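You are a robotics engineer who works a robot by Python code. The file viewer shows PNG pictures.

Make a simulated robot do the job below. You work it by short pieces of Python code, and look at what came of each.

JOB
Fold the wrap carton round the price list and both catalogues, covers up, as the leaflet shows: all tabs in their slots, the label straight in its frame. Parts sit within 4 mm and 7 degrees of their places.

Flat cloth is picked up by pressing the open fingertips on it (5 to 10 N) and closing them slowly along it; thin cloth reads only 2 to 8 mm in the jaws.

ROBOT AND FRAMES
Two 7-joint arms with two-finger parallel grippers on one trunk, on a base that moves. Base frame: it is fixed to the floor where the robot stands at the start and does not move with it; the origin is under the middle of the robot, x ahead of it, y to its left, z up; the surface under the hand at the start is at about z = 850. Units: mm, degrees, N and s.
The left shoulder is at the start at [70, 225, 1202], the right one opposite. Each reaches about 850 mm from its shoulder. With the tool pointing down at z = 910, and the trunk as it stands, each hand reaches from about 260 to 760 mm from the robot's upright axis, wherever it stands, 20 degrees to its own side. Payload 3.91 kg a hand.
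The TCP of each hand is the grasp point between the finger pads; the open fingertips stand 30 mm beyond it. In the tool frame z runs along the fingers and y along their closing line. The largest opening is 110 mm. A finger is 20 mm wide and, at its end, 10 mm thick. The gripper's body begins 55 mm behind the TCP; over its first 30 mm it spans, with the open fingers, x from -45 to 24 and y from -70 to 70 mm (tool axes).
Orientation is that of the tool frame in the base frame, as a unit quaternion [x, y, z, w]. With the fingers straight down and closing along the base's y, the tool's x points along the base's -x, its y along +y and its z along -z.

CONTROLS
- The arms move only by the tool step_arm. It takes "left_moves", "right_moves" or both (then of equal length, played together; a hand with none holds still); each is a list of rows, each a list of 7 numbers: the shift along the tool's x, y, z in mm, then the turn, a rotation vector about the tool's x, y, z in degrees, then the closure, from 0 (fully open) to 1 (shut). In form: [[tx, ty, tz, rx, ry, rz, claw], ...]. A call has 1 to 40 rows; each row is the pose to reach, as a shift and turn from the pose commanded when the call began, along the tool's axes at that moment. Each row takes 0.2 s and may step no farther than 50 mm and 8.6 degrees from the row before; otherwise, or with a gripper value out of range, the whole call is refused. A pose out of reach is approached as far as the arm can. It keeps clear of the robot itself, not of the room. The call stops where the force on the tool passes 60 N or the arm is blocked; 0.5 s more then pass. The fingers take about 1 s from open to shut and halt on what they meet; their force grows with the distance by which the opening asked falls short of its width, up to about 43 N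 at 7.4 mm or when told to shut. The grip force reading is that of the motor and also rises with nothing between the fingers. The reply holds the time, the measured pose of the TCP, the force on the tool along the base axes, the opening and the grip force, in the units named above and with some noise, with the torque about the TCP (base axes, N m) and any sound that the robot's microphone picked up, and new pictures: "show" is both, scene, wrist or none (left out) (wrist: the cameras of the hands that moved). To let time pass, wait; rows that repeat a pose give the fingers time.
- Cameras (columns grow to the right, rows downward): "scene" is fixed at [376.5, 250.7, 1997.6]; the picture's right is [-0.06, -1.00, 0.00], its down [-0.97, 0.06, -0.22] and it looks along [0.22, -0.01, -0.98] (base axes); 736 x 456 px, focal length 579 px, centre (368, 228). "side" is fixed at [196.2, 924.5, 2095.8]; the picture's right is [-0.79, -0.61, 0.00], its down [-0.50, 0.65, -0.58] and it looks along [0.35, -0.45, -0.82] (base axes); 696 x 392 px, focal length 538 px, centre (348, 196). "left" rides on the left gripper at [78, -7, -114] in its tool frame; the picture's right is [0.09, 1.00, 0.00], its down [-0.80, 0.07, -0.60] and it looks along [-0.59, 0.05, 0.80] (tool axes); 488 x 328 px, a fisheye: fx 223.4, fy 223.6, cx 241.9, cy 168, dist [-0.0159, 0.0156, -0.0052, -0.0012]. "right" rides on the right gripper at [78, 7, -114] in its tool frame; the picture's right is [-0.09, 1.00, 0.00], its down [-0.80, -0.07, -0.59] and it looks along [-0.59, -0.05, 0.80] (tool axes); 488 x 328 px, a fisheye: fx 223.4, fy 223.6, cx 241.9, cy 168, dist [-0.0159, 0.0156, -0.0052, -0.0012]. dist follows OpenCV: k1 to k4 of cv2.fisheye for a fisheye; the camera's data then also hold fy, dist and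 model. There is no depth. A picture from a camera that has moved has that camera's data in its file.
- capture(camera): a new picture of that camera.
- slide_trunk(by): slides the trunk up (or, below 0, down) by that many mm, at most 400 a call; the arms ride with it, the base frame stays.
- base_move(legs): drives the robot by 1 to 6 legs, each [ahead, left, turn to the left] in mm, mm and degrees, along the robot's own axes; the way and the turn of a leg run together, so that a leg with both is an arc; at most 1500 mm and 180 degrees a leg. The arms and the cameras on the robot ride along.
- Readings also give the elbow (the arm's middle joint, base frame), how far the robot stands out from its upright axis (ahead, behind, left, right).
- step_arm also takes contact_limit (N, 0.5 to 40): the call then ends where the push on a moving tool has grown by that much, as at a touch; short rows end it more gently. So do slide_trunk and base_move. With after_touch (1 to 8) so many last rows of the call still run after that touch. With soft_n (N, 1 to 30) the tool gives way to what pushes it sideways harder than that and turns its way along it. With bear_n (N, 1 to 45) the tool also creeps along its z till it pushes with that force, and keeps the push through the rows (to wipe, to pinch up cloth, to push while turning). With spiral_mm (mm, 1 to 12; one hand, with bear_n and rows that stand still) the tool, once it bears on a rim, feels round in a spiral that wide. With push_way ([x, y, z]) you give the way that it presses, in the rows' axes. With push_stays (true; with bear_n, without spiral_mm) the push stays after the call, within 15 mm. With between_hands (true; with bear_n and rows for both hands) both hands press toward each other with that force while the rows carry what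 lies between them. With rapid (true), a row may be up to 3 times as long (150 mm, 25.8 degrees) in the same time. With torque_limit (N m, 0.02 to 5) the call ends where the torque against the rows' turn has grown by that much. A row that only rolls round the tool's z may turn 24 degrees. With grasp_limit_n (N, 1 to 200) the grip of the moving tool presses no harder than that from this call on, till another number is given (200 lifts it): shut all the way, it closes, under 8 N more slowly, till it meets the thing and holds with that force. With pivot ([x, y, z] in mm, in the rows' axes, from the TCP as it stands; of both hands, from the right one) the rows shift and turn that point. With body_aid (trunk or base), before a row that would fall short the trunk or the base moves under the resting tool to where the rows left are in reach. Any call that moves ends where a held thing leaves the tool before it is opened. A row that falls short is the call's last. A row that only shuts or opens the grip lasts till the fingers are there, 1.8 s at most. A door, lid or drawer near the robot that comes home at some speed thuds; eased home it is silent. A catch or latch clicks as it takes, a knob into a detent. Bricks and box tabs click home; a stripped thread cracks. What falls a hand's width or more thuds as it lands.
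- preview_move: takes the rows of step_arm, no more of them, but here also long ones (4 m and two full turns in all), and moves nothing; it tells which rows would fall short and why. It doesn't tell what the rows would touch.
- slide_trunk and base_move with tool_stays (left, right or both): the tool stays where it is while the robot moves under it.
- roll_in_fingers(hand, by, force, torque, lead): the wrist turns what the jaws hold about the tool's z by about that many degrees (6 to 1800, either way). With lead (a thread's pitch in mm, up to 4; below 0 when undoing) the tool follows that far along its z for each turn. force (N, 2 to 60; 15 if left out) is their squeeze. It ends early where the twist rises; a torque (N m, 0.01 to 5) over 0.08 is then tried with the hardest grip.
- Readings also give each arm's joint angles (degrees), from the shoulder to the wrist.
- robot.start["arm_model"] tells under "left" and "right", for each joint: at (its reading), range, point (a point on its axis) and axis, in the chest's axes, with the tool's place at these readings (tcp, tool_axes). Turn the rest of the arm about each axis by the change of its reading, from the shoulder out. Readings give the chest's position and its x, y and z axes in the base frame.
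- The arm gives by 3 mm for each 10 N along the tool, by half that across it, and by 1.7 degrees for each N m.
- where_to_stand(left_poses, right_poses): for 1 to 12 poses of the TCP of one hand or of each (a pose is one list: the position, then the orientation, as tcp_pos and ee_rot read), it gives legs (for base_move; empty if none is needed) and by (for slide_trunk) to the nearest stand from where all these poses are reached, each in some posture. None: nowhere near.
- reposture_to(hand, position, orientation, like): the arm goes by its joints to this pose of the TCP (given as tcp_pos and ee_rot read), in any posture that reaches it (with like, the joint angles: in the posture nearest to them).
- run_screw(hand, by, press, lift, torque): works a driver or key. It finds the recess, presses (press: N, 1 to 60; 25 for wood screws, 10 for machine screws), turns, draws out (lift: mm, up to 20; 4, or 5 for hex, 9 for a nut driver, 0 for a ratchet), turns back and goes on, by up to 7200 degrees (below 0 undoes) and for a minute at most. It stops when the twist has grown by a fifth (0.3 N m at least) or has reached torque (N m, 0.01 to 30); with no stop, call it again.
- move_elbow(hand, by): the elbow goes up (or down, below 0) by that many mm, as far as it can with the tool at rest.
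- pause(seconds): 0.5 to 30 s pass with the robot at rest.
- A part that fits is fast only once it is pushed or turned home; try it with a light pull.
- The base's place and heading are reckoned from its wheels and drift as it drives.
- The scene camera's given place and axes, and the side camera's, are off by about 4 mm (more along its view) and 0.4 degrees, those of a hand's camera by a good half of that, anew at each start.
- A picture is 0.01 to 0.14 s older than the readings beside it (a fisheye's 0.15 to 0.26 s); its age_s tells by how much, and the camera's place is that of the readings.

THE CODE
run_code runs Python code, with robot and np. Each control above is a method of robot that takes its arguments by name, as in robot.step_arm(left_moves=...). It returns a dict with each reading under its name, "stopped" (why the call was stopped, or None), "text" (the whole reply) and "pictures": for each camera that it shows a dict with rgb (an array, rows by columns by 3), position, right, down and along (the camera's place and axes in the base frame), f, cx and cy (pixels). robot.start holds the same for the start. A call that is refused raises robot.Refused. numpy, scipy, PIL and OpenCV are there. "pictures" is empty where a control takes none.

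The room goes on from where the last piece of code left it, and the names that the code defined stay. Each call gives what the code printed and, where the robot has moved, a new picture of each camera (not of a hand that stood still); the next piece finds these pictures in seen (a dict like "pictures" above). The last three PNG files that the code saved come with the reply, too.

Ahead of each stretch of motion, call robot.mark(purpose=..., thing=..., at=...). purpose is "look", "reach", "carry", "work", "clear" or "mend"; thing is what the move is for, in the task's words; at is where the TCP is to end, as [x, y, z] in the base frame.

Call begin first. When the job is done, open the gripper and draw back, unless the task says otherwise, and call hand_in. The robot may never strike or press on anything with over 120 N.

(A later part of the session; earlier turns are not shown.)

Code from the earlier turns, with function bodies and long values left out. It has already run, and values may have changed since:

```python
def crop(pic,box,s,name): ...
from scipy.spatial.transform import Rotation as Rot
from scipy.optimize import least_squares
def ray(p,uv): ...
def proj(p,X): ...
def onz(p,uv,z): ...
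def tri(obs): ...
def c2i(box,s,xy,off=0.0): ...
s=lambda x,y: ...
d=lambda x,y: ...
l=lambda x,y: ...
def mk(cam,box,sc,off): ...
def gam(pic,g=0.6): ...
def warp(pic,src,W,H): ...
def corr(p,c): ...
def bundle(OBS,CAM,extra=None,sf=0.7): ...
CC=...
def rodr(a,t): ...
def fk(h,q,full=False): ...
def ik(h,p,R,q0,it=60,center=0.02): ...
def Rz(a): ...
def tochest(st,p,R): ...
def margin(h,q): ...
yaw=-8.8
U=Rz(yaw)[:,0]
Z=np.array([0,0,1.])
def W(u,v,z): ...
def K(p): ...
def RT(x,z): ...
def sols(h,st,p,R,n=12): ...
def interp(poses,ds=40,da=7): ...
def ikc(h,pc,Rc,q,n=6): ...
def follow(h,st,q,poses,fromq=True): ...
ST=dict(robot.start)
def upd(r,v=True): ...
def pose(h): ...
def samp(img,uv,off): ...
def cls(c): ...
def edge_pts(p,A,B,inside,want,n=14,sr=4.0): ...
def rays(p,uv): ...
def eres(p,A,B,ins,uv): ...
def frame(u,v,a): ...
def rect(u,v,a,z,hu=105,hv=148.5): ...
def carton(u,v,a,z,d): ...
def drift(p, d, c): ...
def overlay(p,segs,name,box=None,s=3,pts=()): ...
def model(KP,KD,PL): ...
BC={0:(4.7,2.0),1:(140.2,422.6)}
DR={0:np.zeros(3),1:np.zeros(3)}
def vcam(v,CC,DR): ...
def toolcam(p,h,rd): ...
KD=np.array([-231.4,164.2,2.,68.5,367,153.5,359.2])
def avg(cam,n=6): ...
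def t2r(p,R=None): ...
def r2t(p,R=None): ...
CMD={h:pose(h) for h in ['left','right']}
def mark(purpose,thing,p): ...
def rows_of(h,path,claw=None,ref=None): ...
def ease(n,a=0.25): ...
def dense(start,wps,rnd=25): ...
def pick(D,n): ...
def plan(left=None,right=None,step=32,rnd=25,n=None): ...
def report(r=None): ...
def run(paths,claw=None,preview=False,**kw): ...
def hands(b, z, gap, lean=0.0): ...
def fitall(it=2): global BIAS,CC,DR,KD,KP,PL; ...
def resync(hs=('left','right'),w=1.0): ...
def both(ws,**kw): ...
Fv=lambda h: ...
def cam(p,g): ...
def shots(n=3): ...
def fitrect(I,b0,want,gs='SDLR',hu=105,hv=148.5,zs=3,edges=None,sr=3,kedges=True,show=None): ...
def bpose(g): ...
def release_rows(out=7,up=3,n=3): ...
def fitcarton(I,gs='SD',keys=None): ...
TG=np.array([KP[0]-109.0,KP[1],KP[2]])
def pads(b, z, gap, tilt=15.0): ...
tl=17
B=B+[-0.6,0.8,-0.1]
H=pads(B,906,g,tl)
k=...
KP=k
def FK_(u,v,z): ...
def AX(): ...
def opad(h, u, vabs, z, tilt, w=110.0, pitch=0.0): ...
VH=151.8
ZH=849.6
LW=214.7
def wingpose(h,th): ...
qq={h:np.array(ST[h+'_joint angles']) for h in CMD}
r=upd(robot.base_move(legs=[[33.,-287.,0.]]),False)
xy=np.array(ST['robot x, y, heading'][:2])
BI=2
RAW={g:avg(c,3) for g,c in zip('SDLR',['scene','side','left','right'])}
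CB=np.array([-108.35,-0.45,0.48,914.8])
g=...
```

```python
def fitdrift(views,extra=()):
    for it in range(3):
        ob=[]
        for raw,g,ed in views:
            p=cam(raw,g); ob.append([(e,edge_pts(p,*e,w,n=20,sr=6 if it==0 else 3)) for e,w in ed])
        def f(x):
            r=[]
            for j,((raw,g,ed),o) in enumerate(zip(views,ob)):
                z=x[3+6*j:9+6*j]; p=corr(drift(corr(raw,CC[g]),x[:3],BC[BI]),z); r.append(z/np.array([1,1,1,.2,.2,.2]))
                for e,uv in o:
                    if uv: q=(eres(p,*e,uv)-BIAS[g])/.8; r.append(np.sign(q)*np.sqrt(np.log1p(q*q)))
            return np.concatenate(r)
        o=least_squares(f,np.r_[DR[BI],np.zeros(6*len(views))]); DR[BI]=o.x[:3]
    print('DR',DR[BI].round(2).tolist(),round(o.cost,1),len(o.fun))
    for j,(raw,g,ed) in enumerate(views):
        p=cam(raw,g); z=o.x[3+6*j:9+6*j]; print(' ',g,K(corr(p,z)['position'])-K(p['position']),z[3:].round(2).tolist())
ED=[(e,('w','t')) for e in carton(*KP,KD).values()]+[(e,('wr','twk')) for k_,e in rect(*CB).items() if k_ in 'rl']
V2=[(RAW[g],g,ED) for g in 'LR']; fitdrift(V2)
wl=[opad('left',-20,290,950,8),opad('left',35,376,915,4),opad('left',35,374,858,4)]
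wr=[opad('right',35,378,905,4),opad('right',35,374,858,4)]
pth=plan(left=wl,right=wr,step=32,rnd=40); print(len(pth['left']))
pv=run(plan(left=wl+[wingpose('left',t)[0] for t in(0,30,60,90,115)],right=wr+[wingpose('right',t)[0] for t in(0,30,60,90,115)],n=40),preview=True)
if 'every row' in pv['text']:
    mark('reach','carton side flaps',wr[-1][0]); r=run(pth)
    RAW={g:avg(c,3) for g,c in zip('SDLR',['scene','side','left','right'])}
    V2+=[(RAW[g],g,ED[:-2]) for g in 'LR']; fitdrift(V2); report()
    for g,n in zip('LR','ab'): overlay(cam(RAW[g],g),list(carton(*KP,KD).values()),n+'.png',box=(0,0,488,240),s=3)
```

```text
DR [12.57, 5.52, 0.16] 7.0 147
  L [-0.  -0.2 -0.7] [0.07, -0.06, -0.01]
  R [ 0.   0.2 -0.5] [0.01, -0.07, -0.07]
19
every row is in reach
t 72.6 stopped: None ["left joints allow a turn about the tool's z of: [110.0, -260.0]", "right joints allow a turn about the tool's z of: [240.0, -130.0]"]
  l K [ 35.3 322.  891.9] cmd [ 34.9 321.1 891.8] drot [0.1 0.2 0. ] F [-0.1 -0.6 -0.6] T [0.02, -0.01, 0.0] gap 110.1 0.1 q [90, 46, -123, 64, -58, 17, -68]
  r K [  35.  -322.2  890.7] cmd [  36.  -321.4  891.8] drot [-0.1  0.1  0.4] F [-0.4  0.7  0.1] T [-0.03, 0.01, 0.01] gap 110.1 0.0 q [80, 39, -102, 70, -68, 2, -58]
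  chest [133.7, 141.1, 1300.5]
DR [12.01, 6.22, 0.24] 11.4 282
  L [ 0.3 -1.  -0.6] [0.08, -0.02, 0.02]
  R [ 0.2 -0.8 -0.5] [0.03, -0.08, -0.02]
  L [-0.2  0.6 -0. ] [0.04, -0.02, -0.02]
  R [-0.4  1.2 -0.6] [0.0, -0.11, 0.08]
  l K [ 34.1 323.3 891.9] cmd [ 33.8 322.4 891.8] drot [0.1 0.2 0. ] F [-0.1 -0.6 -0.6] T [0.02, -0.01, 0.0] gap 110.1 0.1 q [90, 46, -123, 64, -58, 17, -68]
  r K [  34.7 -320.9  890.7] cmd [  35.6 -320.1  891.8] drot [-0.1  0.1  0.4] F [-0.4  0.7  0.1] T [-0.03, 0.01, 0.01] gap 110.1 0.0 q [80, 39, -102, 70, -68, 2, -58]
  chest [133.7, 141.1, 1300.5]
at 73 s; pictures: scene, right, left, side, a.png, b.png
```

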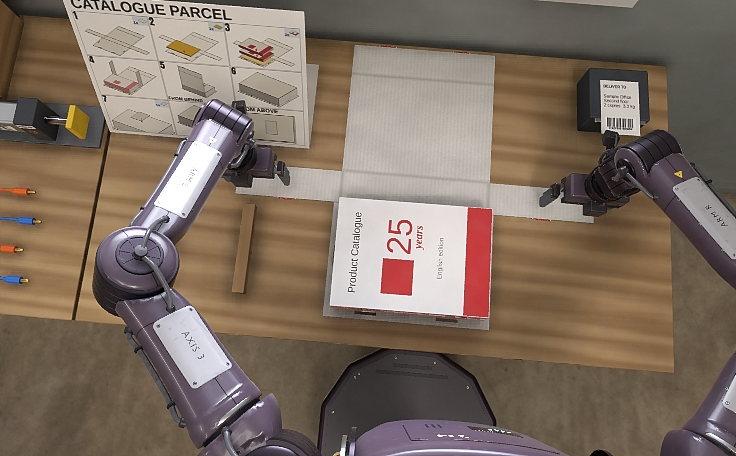

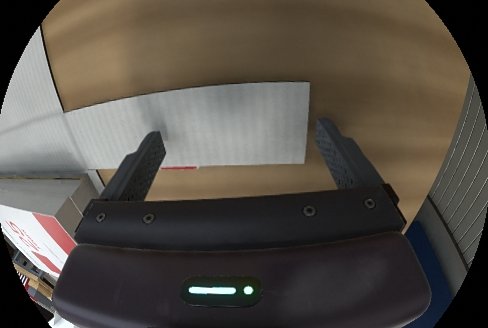

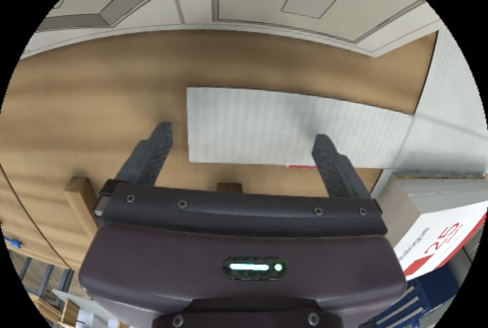

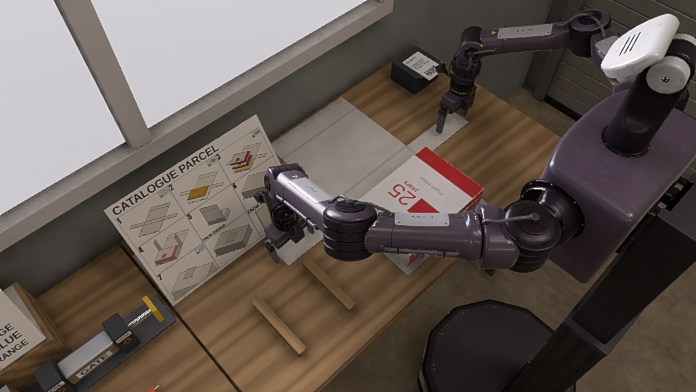

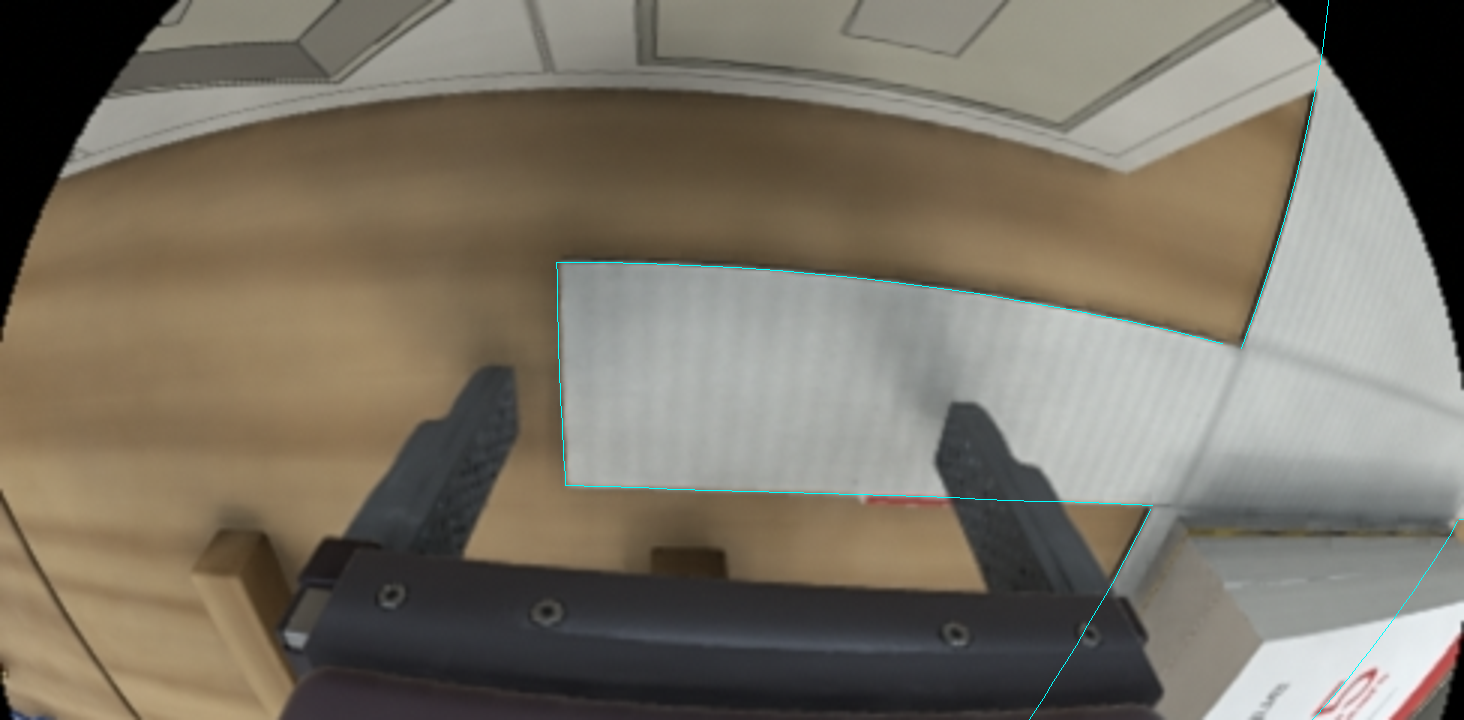

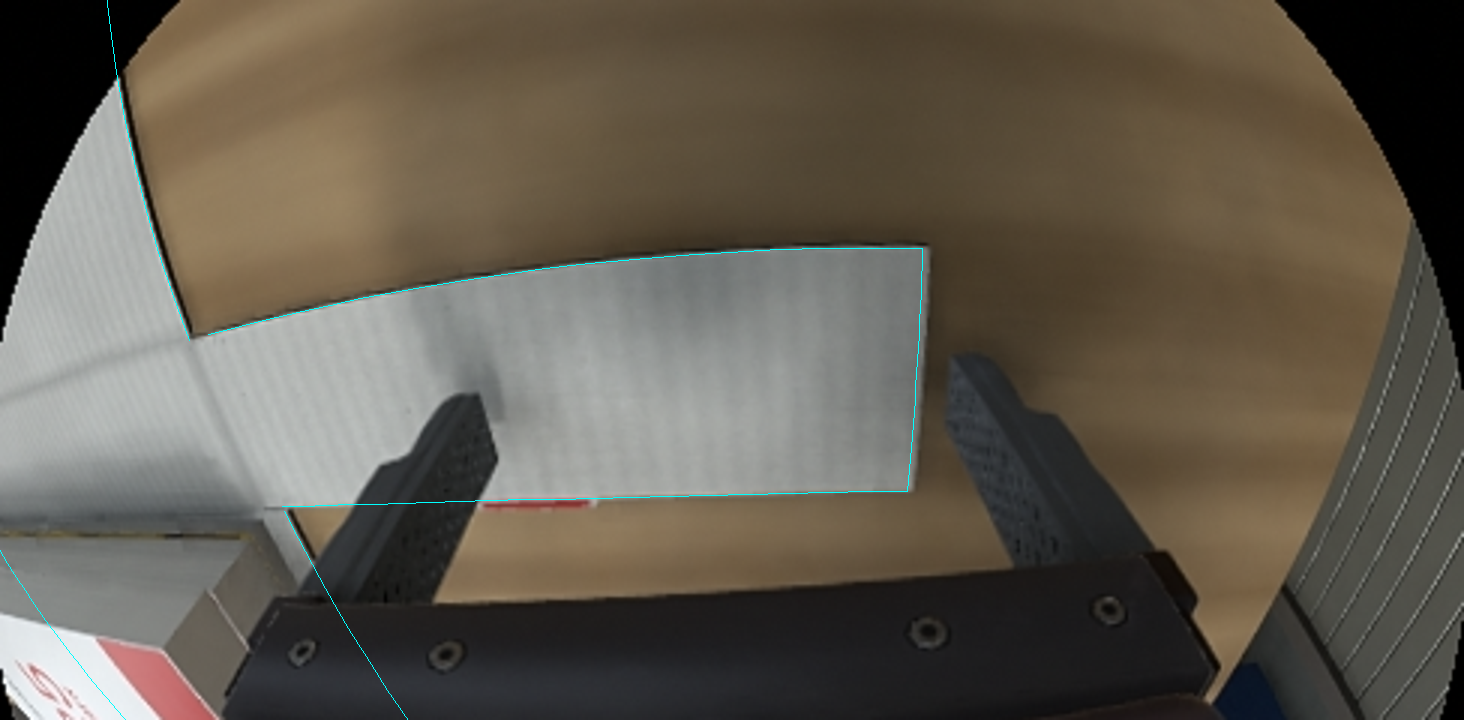

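```python
resync(w=.6)
def two(f,*a,**k): return {h:f(h,*a,**k) for h in ['left','right']}
H=two(opad,35,369.5,848.5,3.5); mark('reach','carton side flaps',H['right'][0])
r=run(both([H],n=3,rnd=0))
def tip(h,w=None):
    p,R=r2t(*pose(h)); s_=1 if h=='left' else -1; w=ST[h+'_finger_gap'] if w is None else w
    return K(p+R@np.array([0,-s_*w/2,30.]))
print(tip('left'),tip('right'))
```

```text
t 73.7 stopped: None ["left joints allow a turn about the tool's z of: [120.0, -260.0]", "right joints allow a turn about the tool's z of: [240.0, -130.0]"]
  l K [ 34.3 315.7 884.2] cmd [ 34.9 316.3 881.8] drot [ 0.2 -0.1 -0. ] F [-1.   1.6  2.5] T [0.17, 0.04, 0.03] gap 110.1 0.0 q [89, 45, -122, 64, -57, 16, -66]
  r K [  34.9 -316.9  883.7] cmd [  35.9 -316.6  881.8] drot [-0.5  0.1 -0.4] F [-0.9 -0.9  5. ] T [-0.31, 0.03, -0.07] gap 110.1 0.0 q [80, 37, -103, 69, -68, 1, -57]
  chest [132.6, 141.8, 1300.8]
[ 34.3 369.  851.1] [  34.6 -370.3  850.9]
at 74 s; pictures: scene, right, left, side
```

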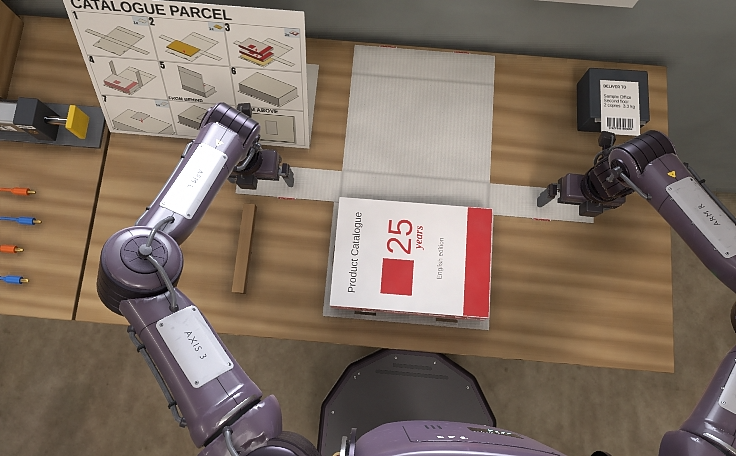

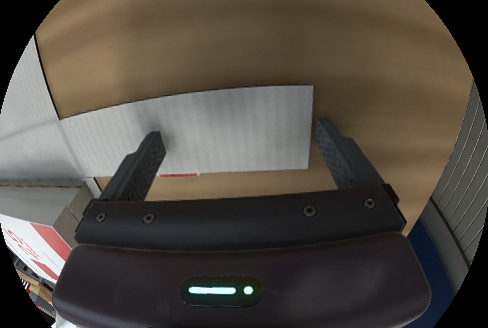

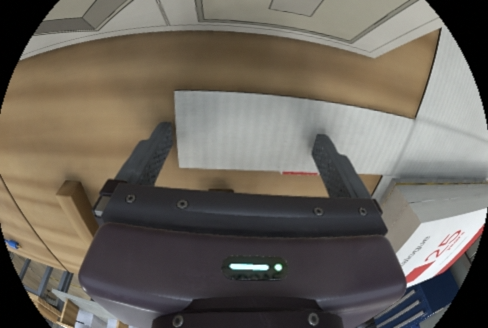

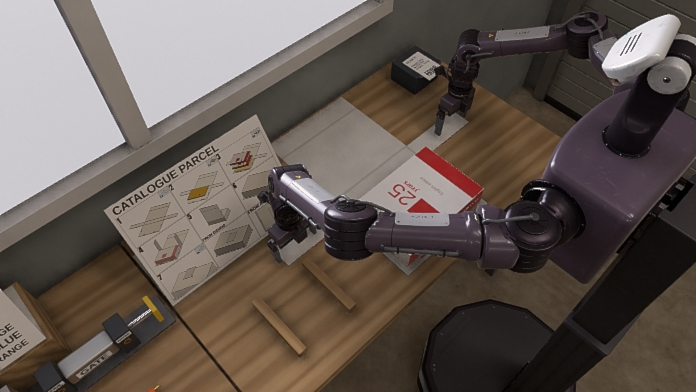

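```python
H=two(opad,35,361.5,849,3.5); mark('work','carton side flaps',H['right'][0])
r=run(both([H],n=3,rnd=0)); print(tip('left'),tip('right'))
I=shots(2); crop(I['L'],(110,70,250,190),7,'a.png'); crop(I['R'],(250,70,390,190),7,'b.png')
```

```text
t 74.7 stopped: None ["left joints allow a turn about the tool's z of: [120.0, -260.0]", "right joints allow a turn about the tool's z of: [240.0, -130.0]"]
  l K [ 36.6 311.6 883.6] cmd [ 34.9 308.3 882.3] drot [ 1.  -0.3  0. ] F [1.8 8.1 0.4] T [0.34, 0.01, -0.13] gap 110.1 0.3 q [89, 45, -122, 65, -58, 15, -66]
  r K [  36.2 -312.6  883. ] cmd [  35.9 -308.6  882.3] drot [-1.3  0.3 -0.3] F [-0.  -7.   4.1] T [-0.46, 0.03, 0.0] gap 110.1 0.2 q [80, 36, -103, 69, -68, 1, -56]
  chest [133.5, 141.4, 1301.0]
[ 36.6 365.3 851.2] [  35.8 -366.4  850.9]
at 75 s; pictures: scene, right, left, side, a.png, b.png
```

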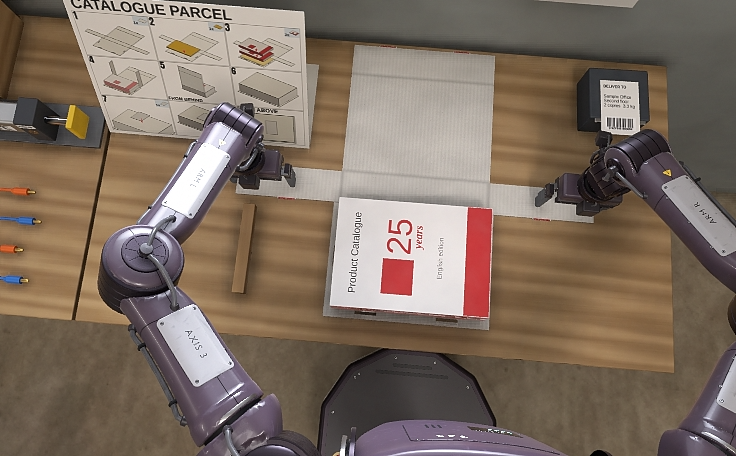

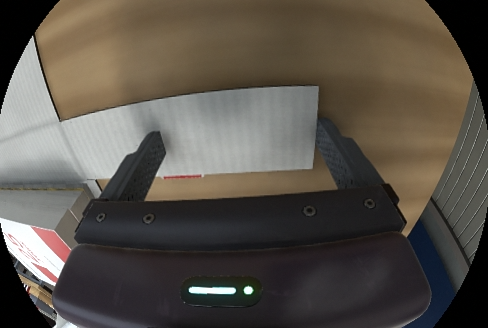

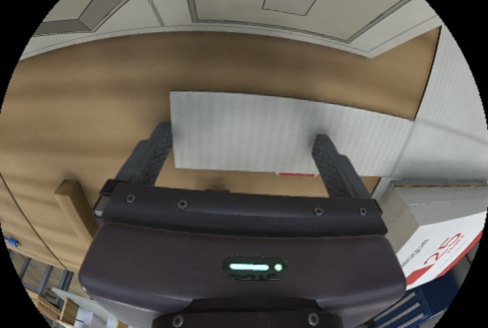

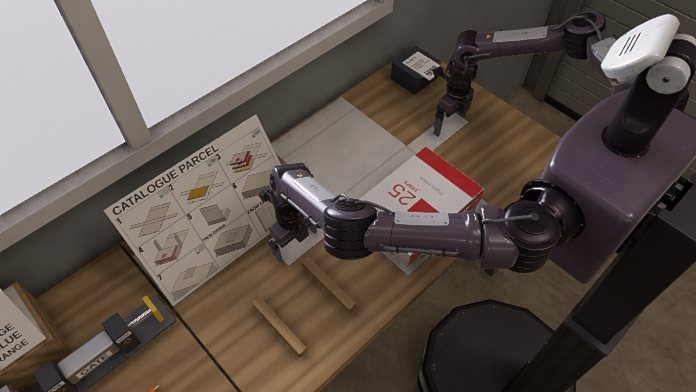

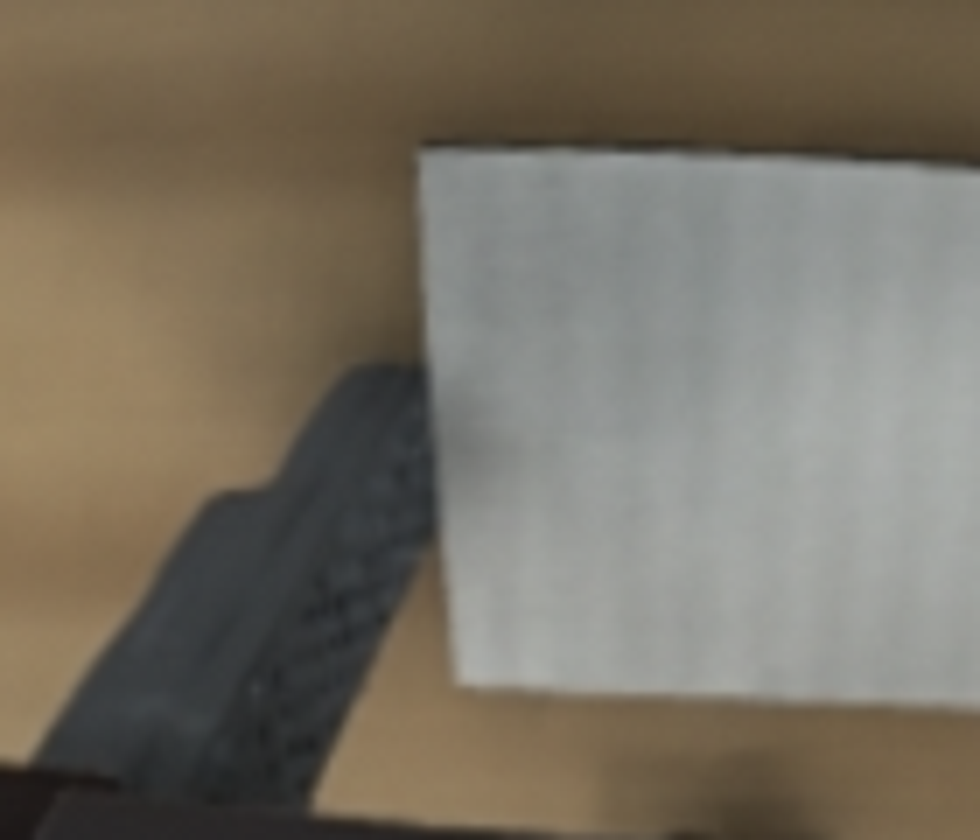

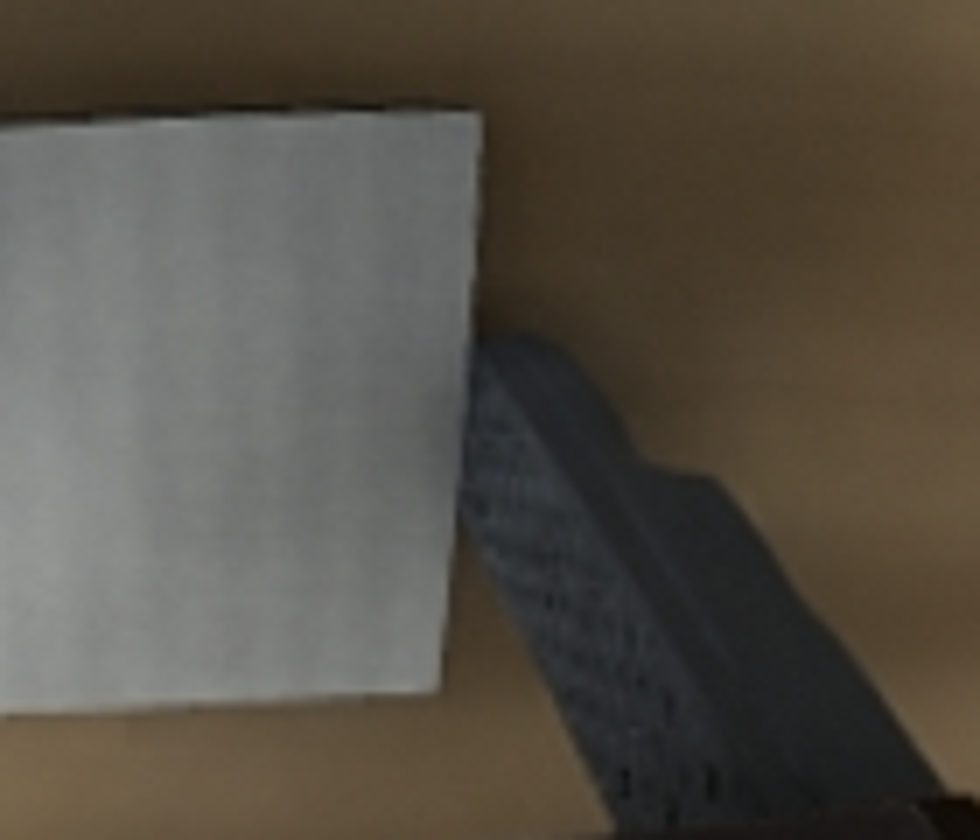

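```python
ZH=852.
def wingpose(h,th,w=110.):
    r_=LW-np.interp(th,[0,10,35,50,70,90],[5.3,6,6.5,10,20,30]); tl_=np.interp(th,[0,20,60,90,115],[3.5,4,8,16,28]); t=np.radians(th)
    return opad(h,35,VH+r_*np.cos(t),ZH+r_*np.sin(t)-1.5,tl_,w)
ths=50*ease(12)
mark('work','carton side flaps',wingpose('right',50)[0])
r=run({h:[wingpose(h,t) for t in ths] for h in CMD}); print(tip('left'),tip('right'))
```

```text
t 77.5 stopped: None ["left joints allow a turn about the tool's z of: [120.0, -230.0]", "right joints allow a turn about the tool's z of: [210.0, -150.0]"]
  l K [  35.4  237.1 1050.7] cmd [  35.1  232.3 1043.8] drot [ 2.4 -0.1  0.1] F [-0.  11.3 12.3] T [1.09, 0.03, 0.01] gap 110.1 0.1 q [108, 46, -116, 80, -76, 18, -56]
  r K [  35.3 -239.  1050.8] cmd [  35.8 -232.6 1043.8] drot [-2.4 -0.1 -0.4] F [  0.9 -10.6  13.9] T [-1.09, 0.04, 0.0] gap 110.1 0.1 q [107, 31, -115, 83, -72, 19, -38]
  chest [129.8, 140.4, 1301.2]
[  35.3  289.6 1016.4] [  35.1 -291.4 1016.5]
at 78 s; pictures: scene, right, left, side
```

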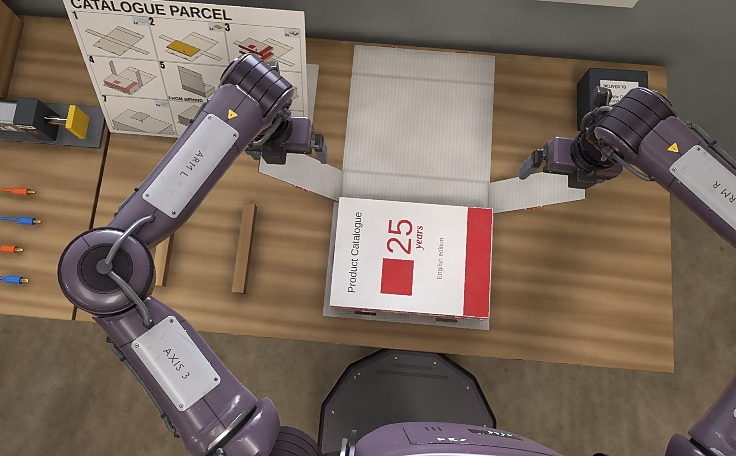

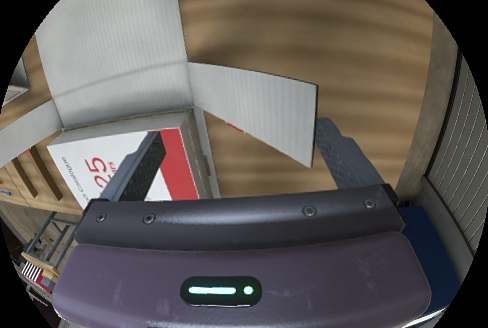

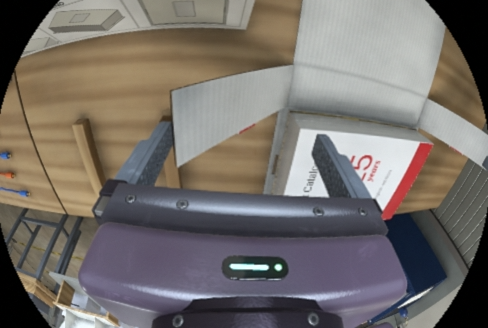

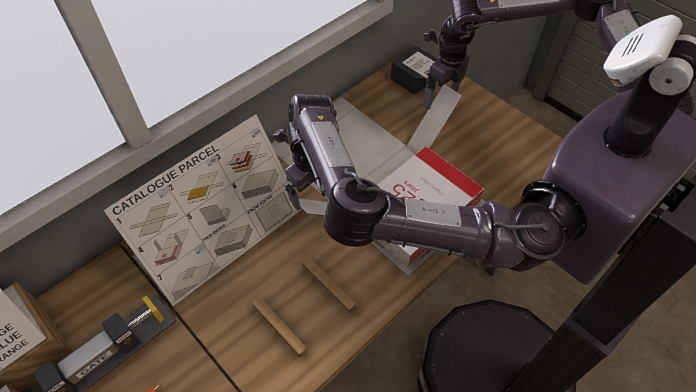

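```python
def wp(h,th,dr,tl_,w):
    t=np.radians(th); r_=LW-dr
    return opad(h,35,VH+r_*np.cos(t),ZH+r_*np.sin(t),tl_,w)
ths=50+45*ease(10); ws_=np.interp(ths,[50,68,90],[110,110,70]); drs=np.interp(ths,[50,58,95],[11,6,5]); tls=np.interp(ths,[50,95],[7,3])
mark('work','carton side flaps',wp('right',95,5,3,70)[0])
cl=list(1-ws_/110)
r=run({h:[wp(h,*a) for a in zip(ths,drs,tls,ws_)] for h in CMD},claw={h:cl for h in CMD}); print(tip('left'),tip('right'))
```

```text
t 80.0 stopped: None ["left joints allow a turn about the tool's z of: [150.0, -210.0]", "right joints allow a turn about the tool's z of: [200.0, -170.0]"]
  l K [  34.9   98.1 1096.9] cmd [  35.3  100.  1092.7] drot [ 0.2  0.1 -0. ] F [-0.1 -0.7  7.1] T [0.22, 0.06, -0.01] gap 70.9 0.0 q [115, 28, -118, 84, -74, 25, -36]
  r K [  34.9 -100.2 1097.7] cmd [  35.6 -100.3 1092.7] drot [-0.5  0.1 -0.4] F [-1.1  0.8 10.7] T [-0.34, 0.16, -0.1] gap 71.0 0.0 q [113, 9, -115, 73, -73, 28, -25]
  chest [130.5, 141.7, 1301.8]
[  34.7  132.1 1065.2] [  34.7 -134.4 1066.2]
at 80 s; pictures: scene, right, left, side
```

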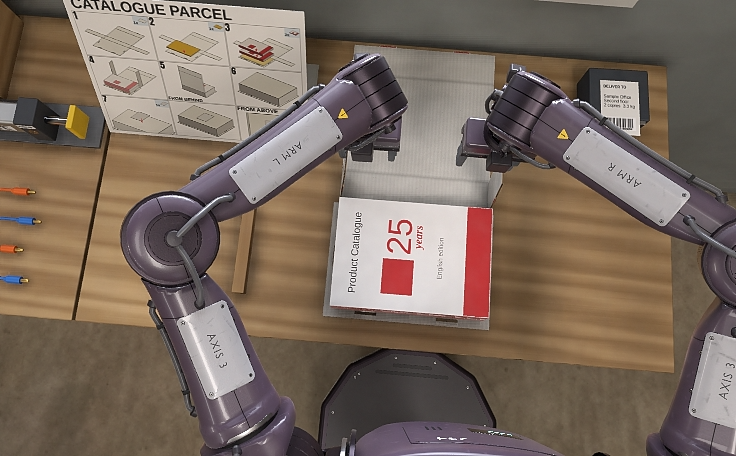

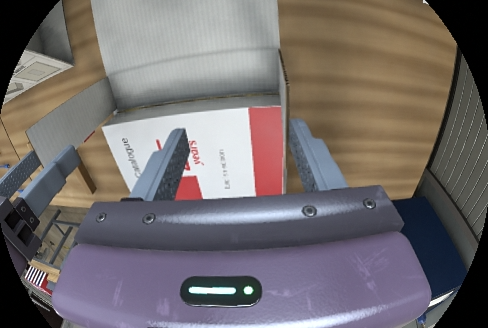

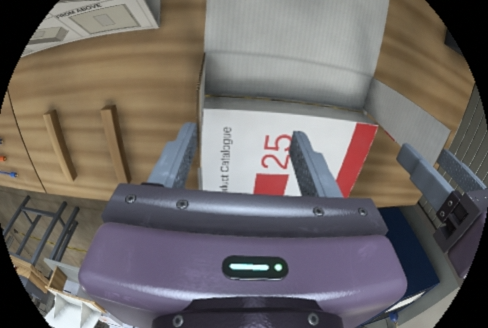

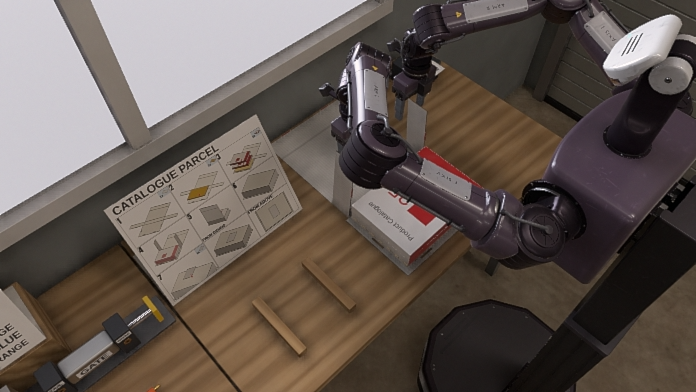

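```python
ws=[two(opad,35,133,1069,3,70),two(opad,35,135,1076,3,70),two(opad,35,155,1078,3,70),two(opad,35,185,1077,3,70),two(opad,35,200,1076,3,70)]
mark('reach','carton side flaps',ws[-1]['right'][0])
r=run({h:[x[h] for x in ws] for h in CMD})
I=shots(2)
def wing(h,th,ph=0.):
    # corners of a side flap folded by th, back wall raised by ph
    s_=1 if h=='left' else -1; t=np.radians(th); f=np.radians(ph)
    def Q(a,r_):
        n=r_*np.sin(t); return FK_(0.3+a*np.cos(f)-n*np.sin(f),s_*(VH+r_*np.cos(t)),ZH+a*np.sin(f)+n*np.cos(f))
    c=Q(35,100); return [(Q(1.7,0),Q(1.7,LW),c),(Q(1.7,LW),Q(67.7,LW),c),(Q(67.7,LW),Q(67.7,0),c)]
for g,n in zip('LR','ab'): overlay(I[g],wing('left',90)+wing('right',90),n+'.png',box=(0,0,488,240),s=3)
```

```text
t 81.9 stopped: None ["left joints allow a turn about the tool's z of: [140.0, -220.0]", "right joints allow a turn about the tool's z of: [200.0, -160.0]"]
  l K [  34.1  166.4 1109.3] cmd [  35.2  166.5 1107.8] drot [-0.1  0.2  0.1] F [-0.5  0.5 -0.6] T [-0.0, -0.05, 0.04] gap 71.0 0.0 q [121, 36, -126, 86, -73, 28, -43]
  r K [  36.8 -168.3 1107.1] cmd [  35.7 -166.8 1107.8] drot [-0.   0.1 -0.1] F [ 0.3 -1.   0.8] T [-0.0, -0.05, 0.02] gap 70.7 0.1 q [118, 19, -120, 82, -70, 30, -28]
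  chest [134.3, 141.2, 1303.1]
at 82 s; pictures: scene, right, left, side, a.png, b.png
```

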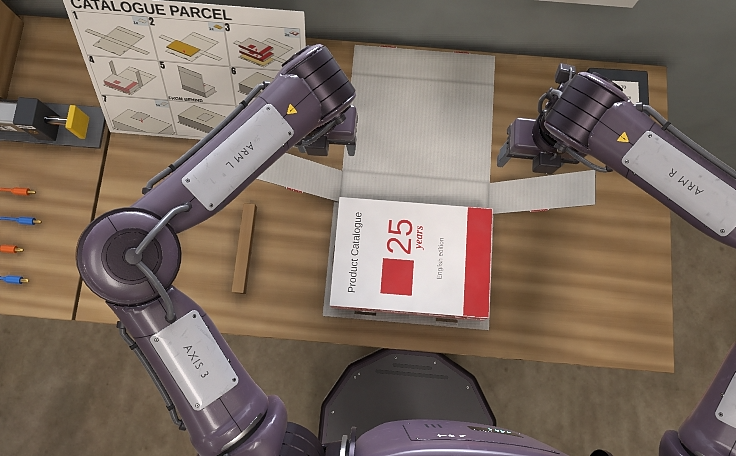

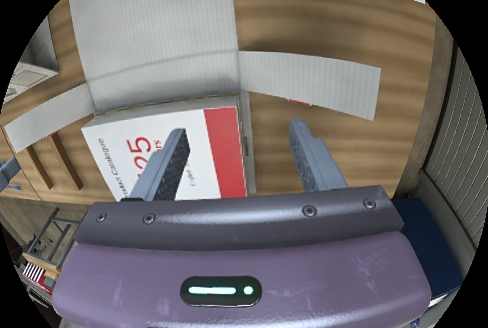

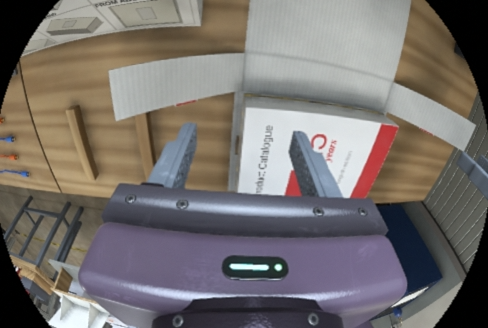

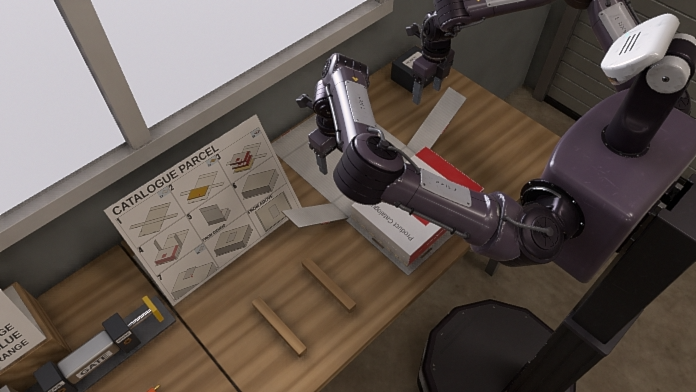

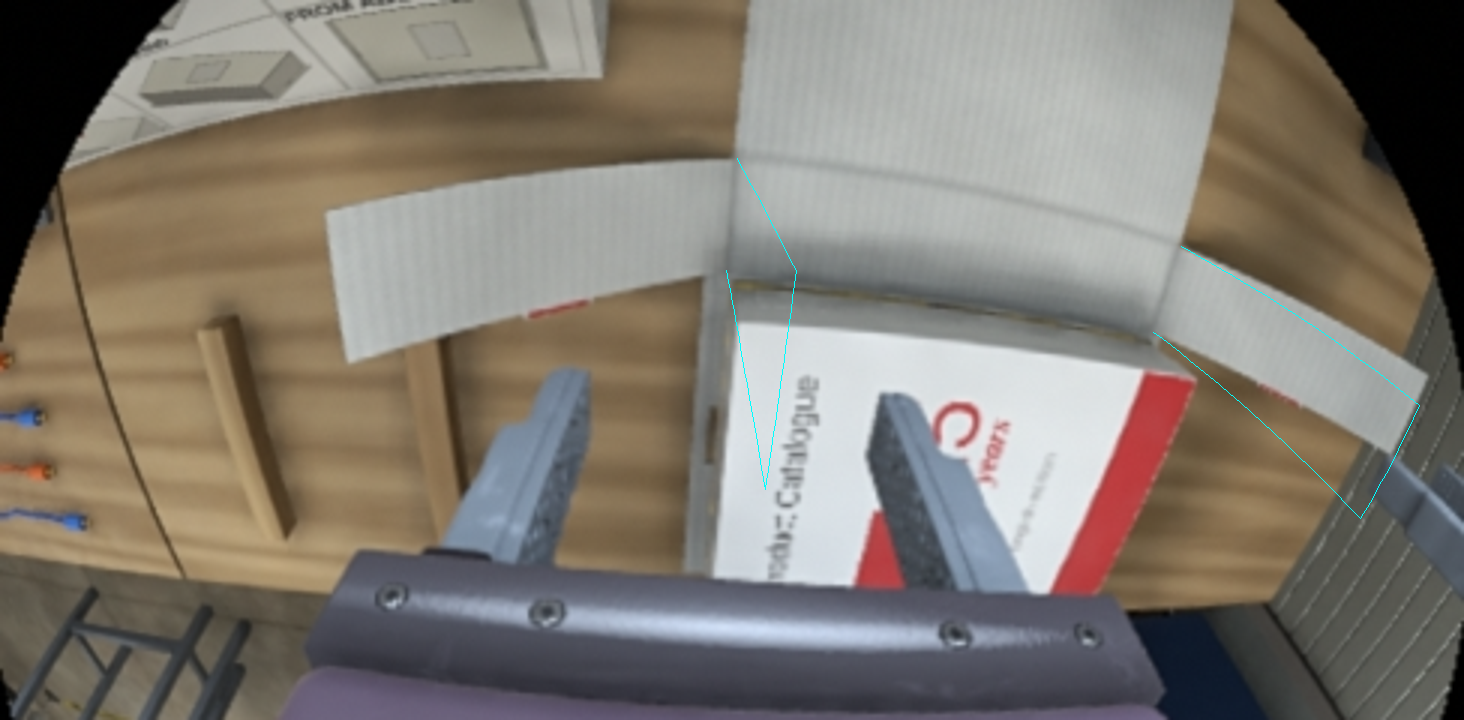

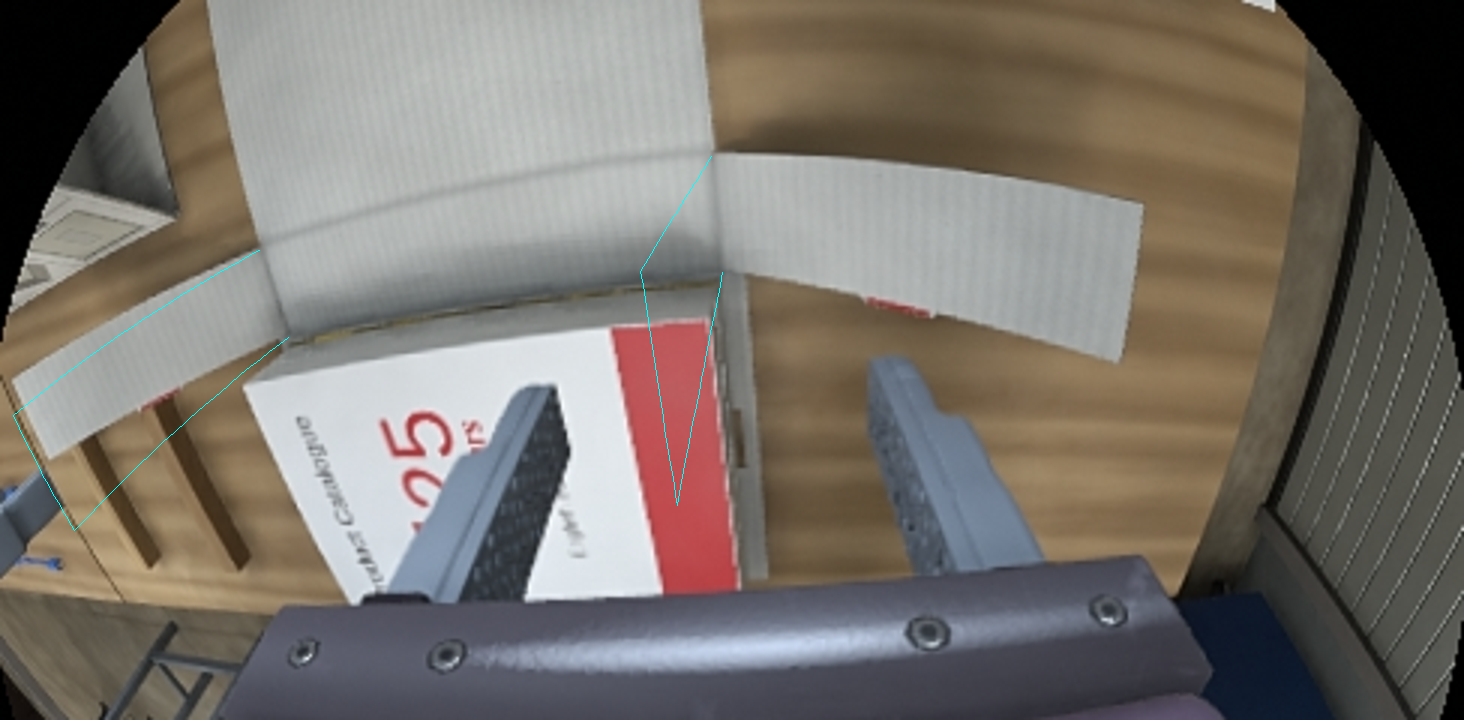

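```python
def fitwing(h,obs):
    f=lambda x: np.concatenate([proj(I[g],wing(h,x[0],x[1])[1][i])-np.array(uv) for g,i,uv in obs])
    o=least_squares(f,[40,0]); print(h,o.x,o.fun); return o.x
c3=lambda x,y:(x/3-.5,y/3-.5)
fitwing('left',[('L',0,c3(347,363)),('L',1,c3(327,211)),('R',0,c3(48,458)),('R',1,c3(13,380))])
fitwing('right',[('R',0,c3(1121,362)),('R',1,c3(1143,203)),('L',0,c3(1394,453)),('L',1,c3(1427,376))])
fitwing('right',[('S',0,(595.5,205)),('S',1,(595,170)),('D',0,(466,98)),('D',1,(450,87))])
fitwing('left',[('D',0,(300,227)),('D',1,(283,211))])
print([I[g]['age_s'] for g in 'SDLR'])
```

```text
left [38.4 -0.3] [-1.  -0.5 -1.8 -0.7 -0.3  1.5 -1.2  0.8]
right [38.  -0.6] [ 0.4  0.4  0.7  0.3  0.  -0.2  1.1 -1. ]
right [39.4  0.7] [-0.2 -0.3  0.5 -0.2  1.2 -0.  -0.3 -0.8]
left [39.4  1.7] [ 0.2  0.4 -0.3 -0.5]
[0.08, 0.087, 0.215, 0.191]
at 82 s; pictures: none, as the robot has not moved
```

```python
ZH=851.5; WP=35.; GA=18.
def pocket(h,u,vabs,z,psi,w=WP,ga=GA):
    s_=1 if h=='left' else -1; uu,vv=AX(); p_=np.radians(psi); g_=np.radians(ga)
    zt=-Z*np.cos(p_)+uu*np.sin(p_); e=uu*np.cos(p_)+Z*np.sin(p_); c=np.cos(g_)*e-s_*np.sin(g_)*vv; x=s_*np.cos(g_)*vv+np.sin(g_)*e
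    return (FK_(u,s_*vabs,z)-30*zt-w/2*c,RT(x,zt))
def sweep(h,th):
    t=np.radians(th); d=np.interp(th,[38,66,88],[22,23,50])
    return pocket(h,73,VH+LW*np.cos(t),ZH+LW*np.sin(t)-d,0)
def swing(h,ph,out=6.,r1=165.,da=0.):
    f=np.radians(ph); a=67.7+da
    return pocket(h,0.3+a*np.cos(f)-r1*np.sin(f),VH+out,ZH+a*np.sin(f)+r1*np.cos(f),25*min(ph,84)/84)
app={h:[pocket(h,73,338,1025,0),pocket(h,73,332,966,0)] for h in CMD}
p1=plan(**app,n=14,rnd=24)
full={h:p1[h][1::2]+[sweep(h,t) for t in np.linspace(39,88,8)]+[swing(h,f) for f in np.linspace(5,92,14)] for h in CMD}
pv=run(full,preview=True)
b=t2r(W(0,0,0)); st=(*(np.array(ST['chest position'][:2])+[1.7,0]),-9.3,1302)
for h in CMD:
    for x in follow(h,st,np.array(ST[h+'_joint angles']),[t2r(*p) for p in full[h][6::7]+full[h][-1:]]): print(h,x)
```

```text
every row is in reach
left (0, 9, [98, 46, -115, 61, -75, 14, -2])
left (0, 6, [106, 36, -115, 75, -78, 17, 20])
left (0, 10, [110, 58, -113, 120, -74, -4, 44])
left (0, 2, [79, 77, -110, 142, -55, -47, 33])
left (0, 3, [70, 78, -108, 141, -47, -50, 26])
right (0, 11, [100, 35, -116, 72, -73, 14, 18])
right (0, 9, [106, 18, -116, 72, -75, 21, 35])
right (0, 14, [112, 30, -113, 115, -70, 1, 65])
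right (0, 10, [97, 21, -123, 134, -72, -39, 93])
right (0, 12, [94, 20, -125, 132, -71, -43, 93])
at 82 s; pictures: scene, side
```

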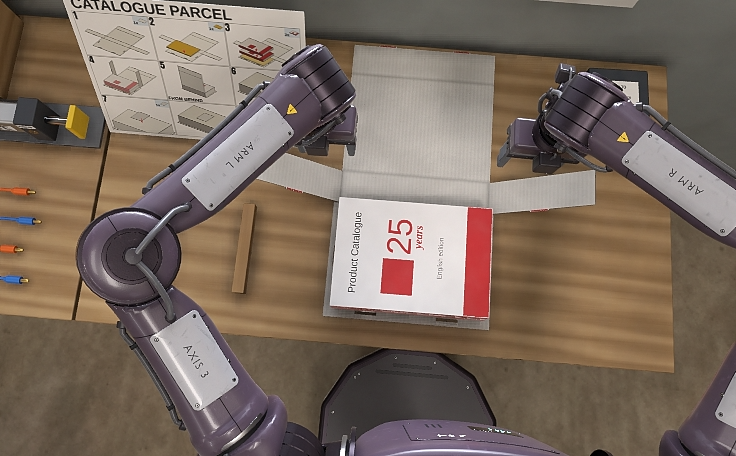

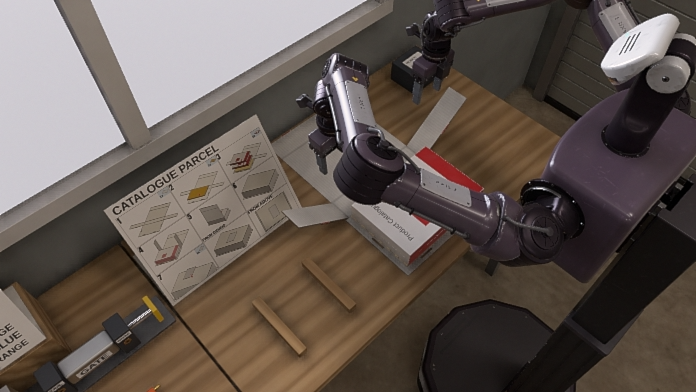

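```python
resync(w=.5)
p1=plan(**app,n=14,rnd=24)
mark('reach','carton side flaps',app['right'][-1][0])
r=run(p1,claw={h:1-WP/110 for h in CMD})
I=shots(2)
for g,n in zip('LR','ab'): overlay(I[g],wing('left',38)+wing('right',38),n+'.png',box=(0,0,488,240),s=3)
```

```text
t 85.2 stopped: None ["left joints allow a turn about the tool's z of: [180.0, -180.0]", "right joints allow a turn about the tool's z of: [160.0, -200.0]"]
  l K [ 56.7 336.  995.3] cmd [ 56.2 337.3 996. ] drot [-0.2 -0.1  0.1] F [ 0.1 -0.8 -0.8] T [0.01, 0.02, -0.03] gap 34.7 0.0 q [104, 45, -126, 65, -69, 20, 3]
  r K [  57.4 -336.4  995.2] cmd [  57.3 -337.5  996. ] drot [-0.2 -0.  -0.1] F [-0.2  0.6 -0.7] T [0.02, 0.01, -0.01] gap 34.9 0.0 q [103, 35, -121, 75, -70, 16, 21]
  chest [134.0, 140.7, 1302.3]
at 85 s; pictures: scene, right, left, side, a.png, b.png
```

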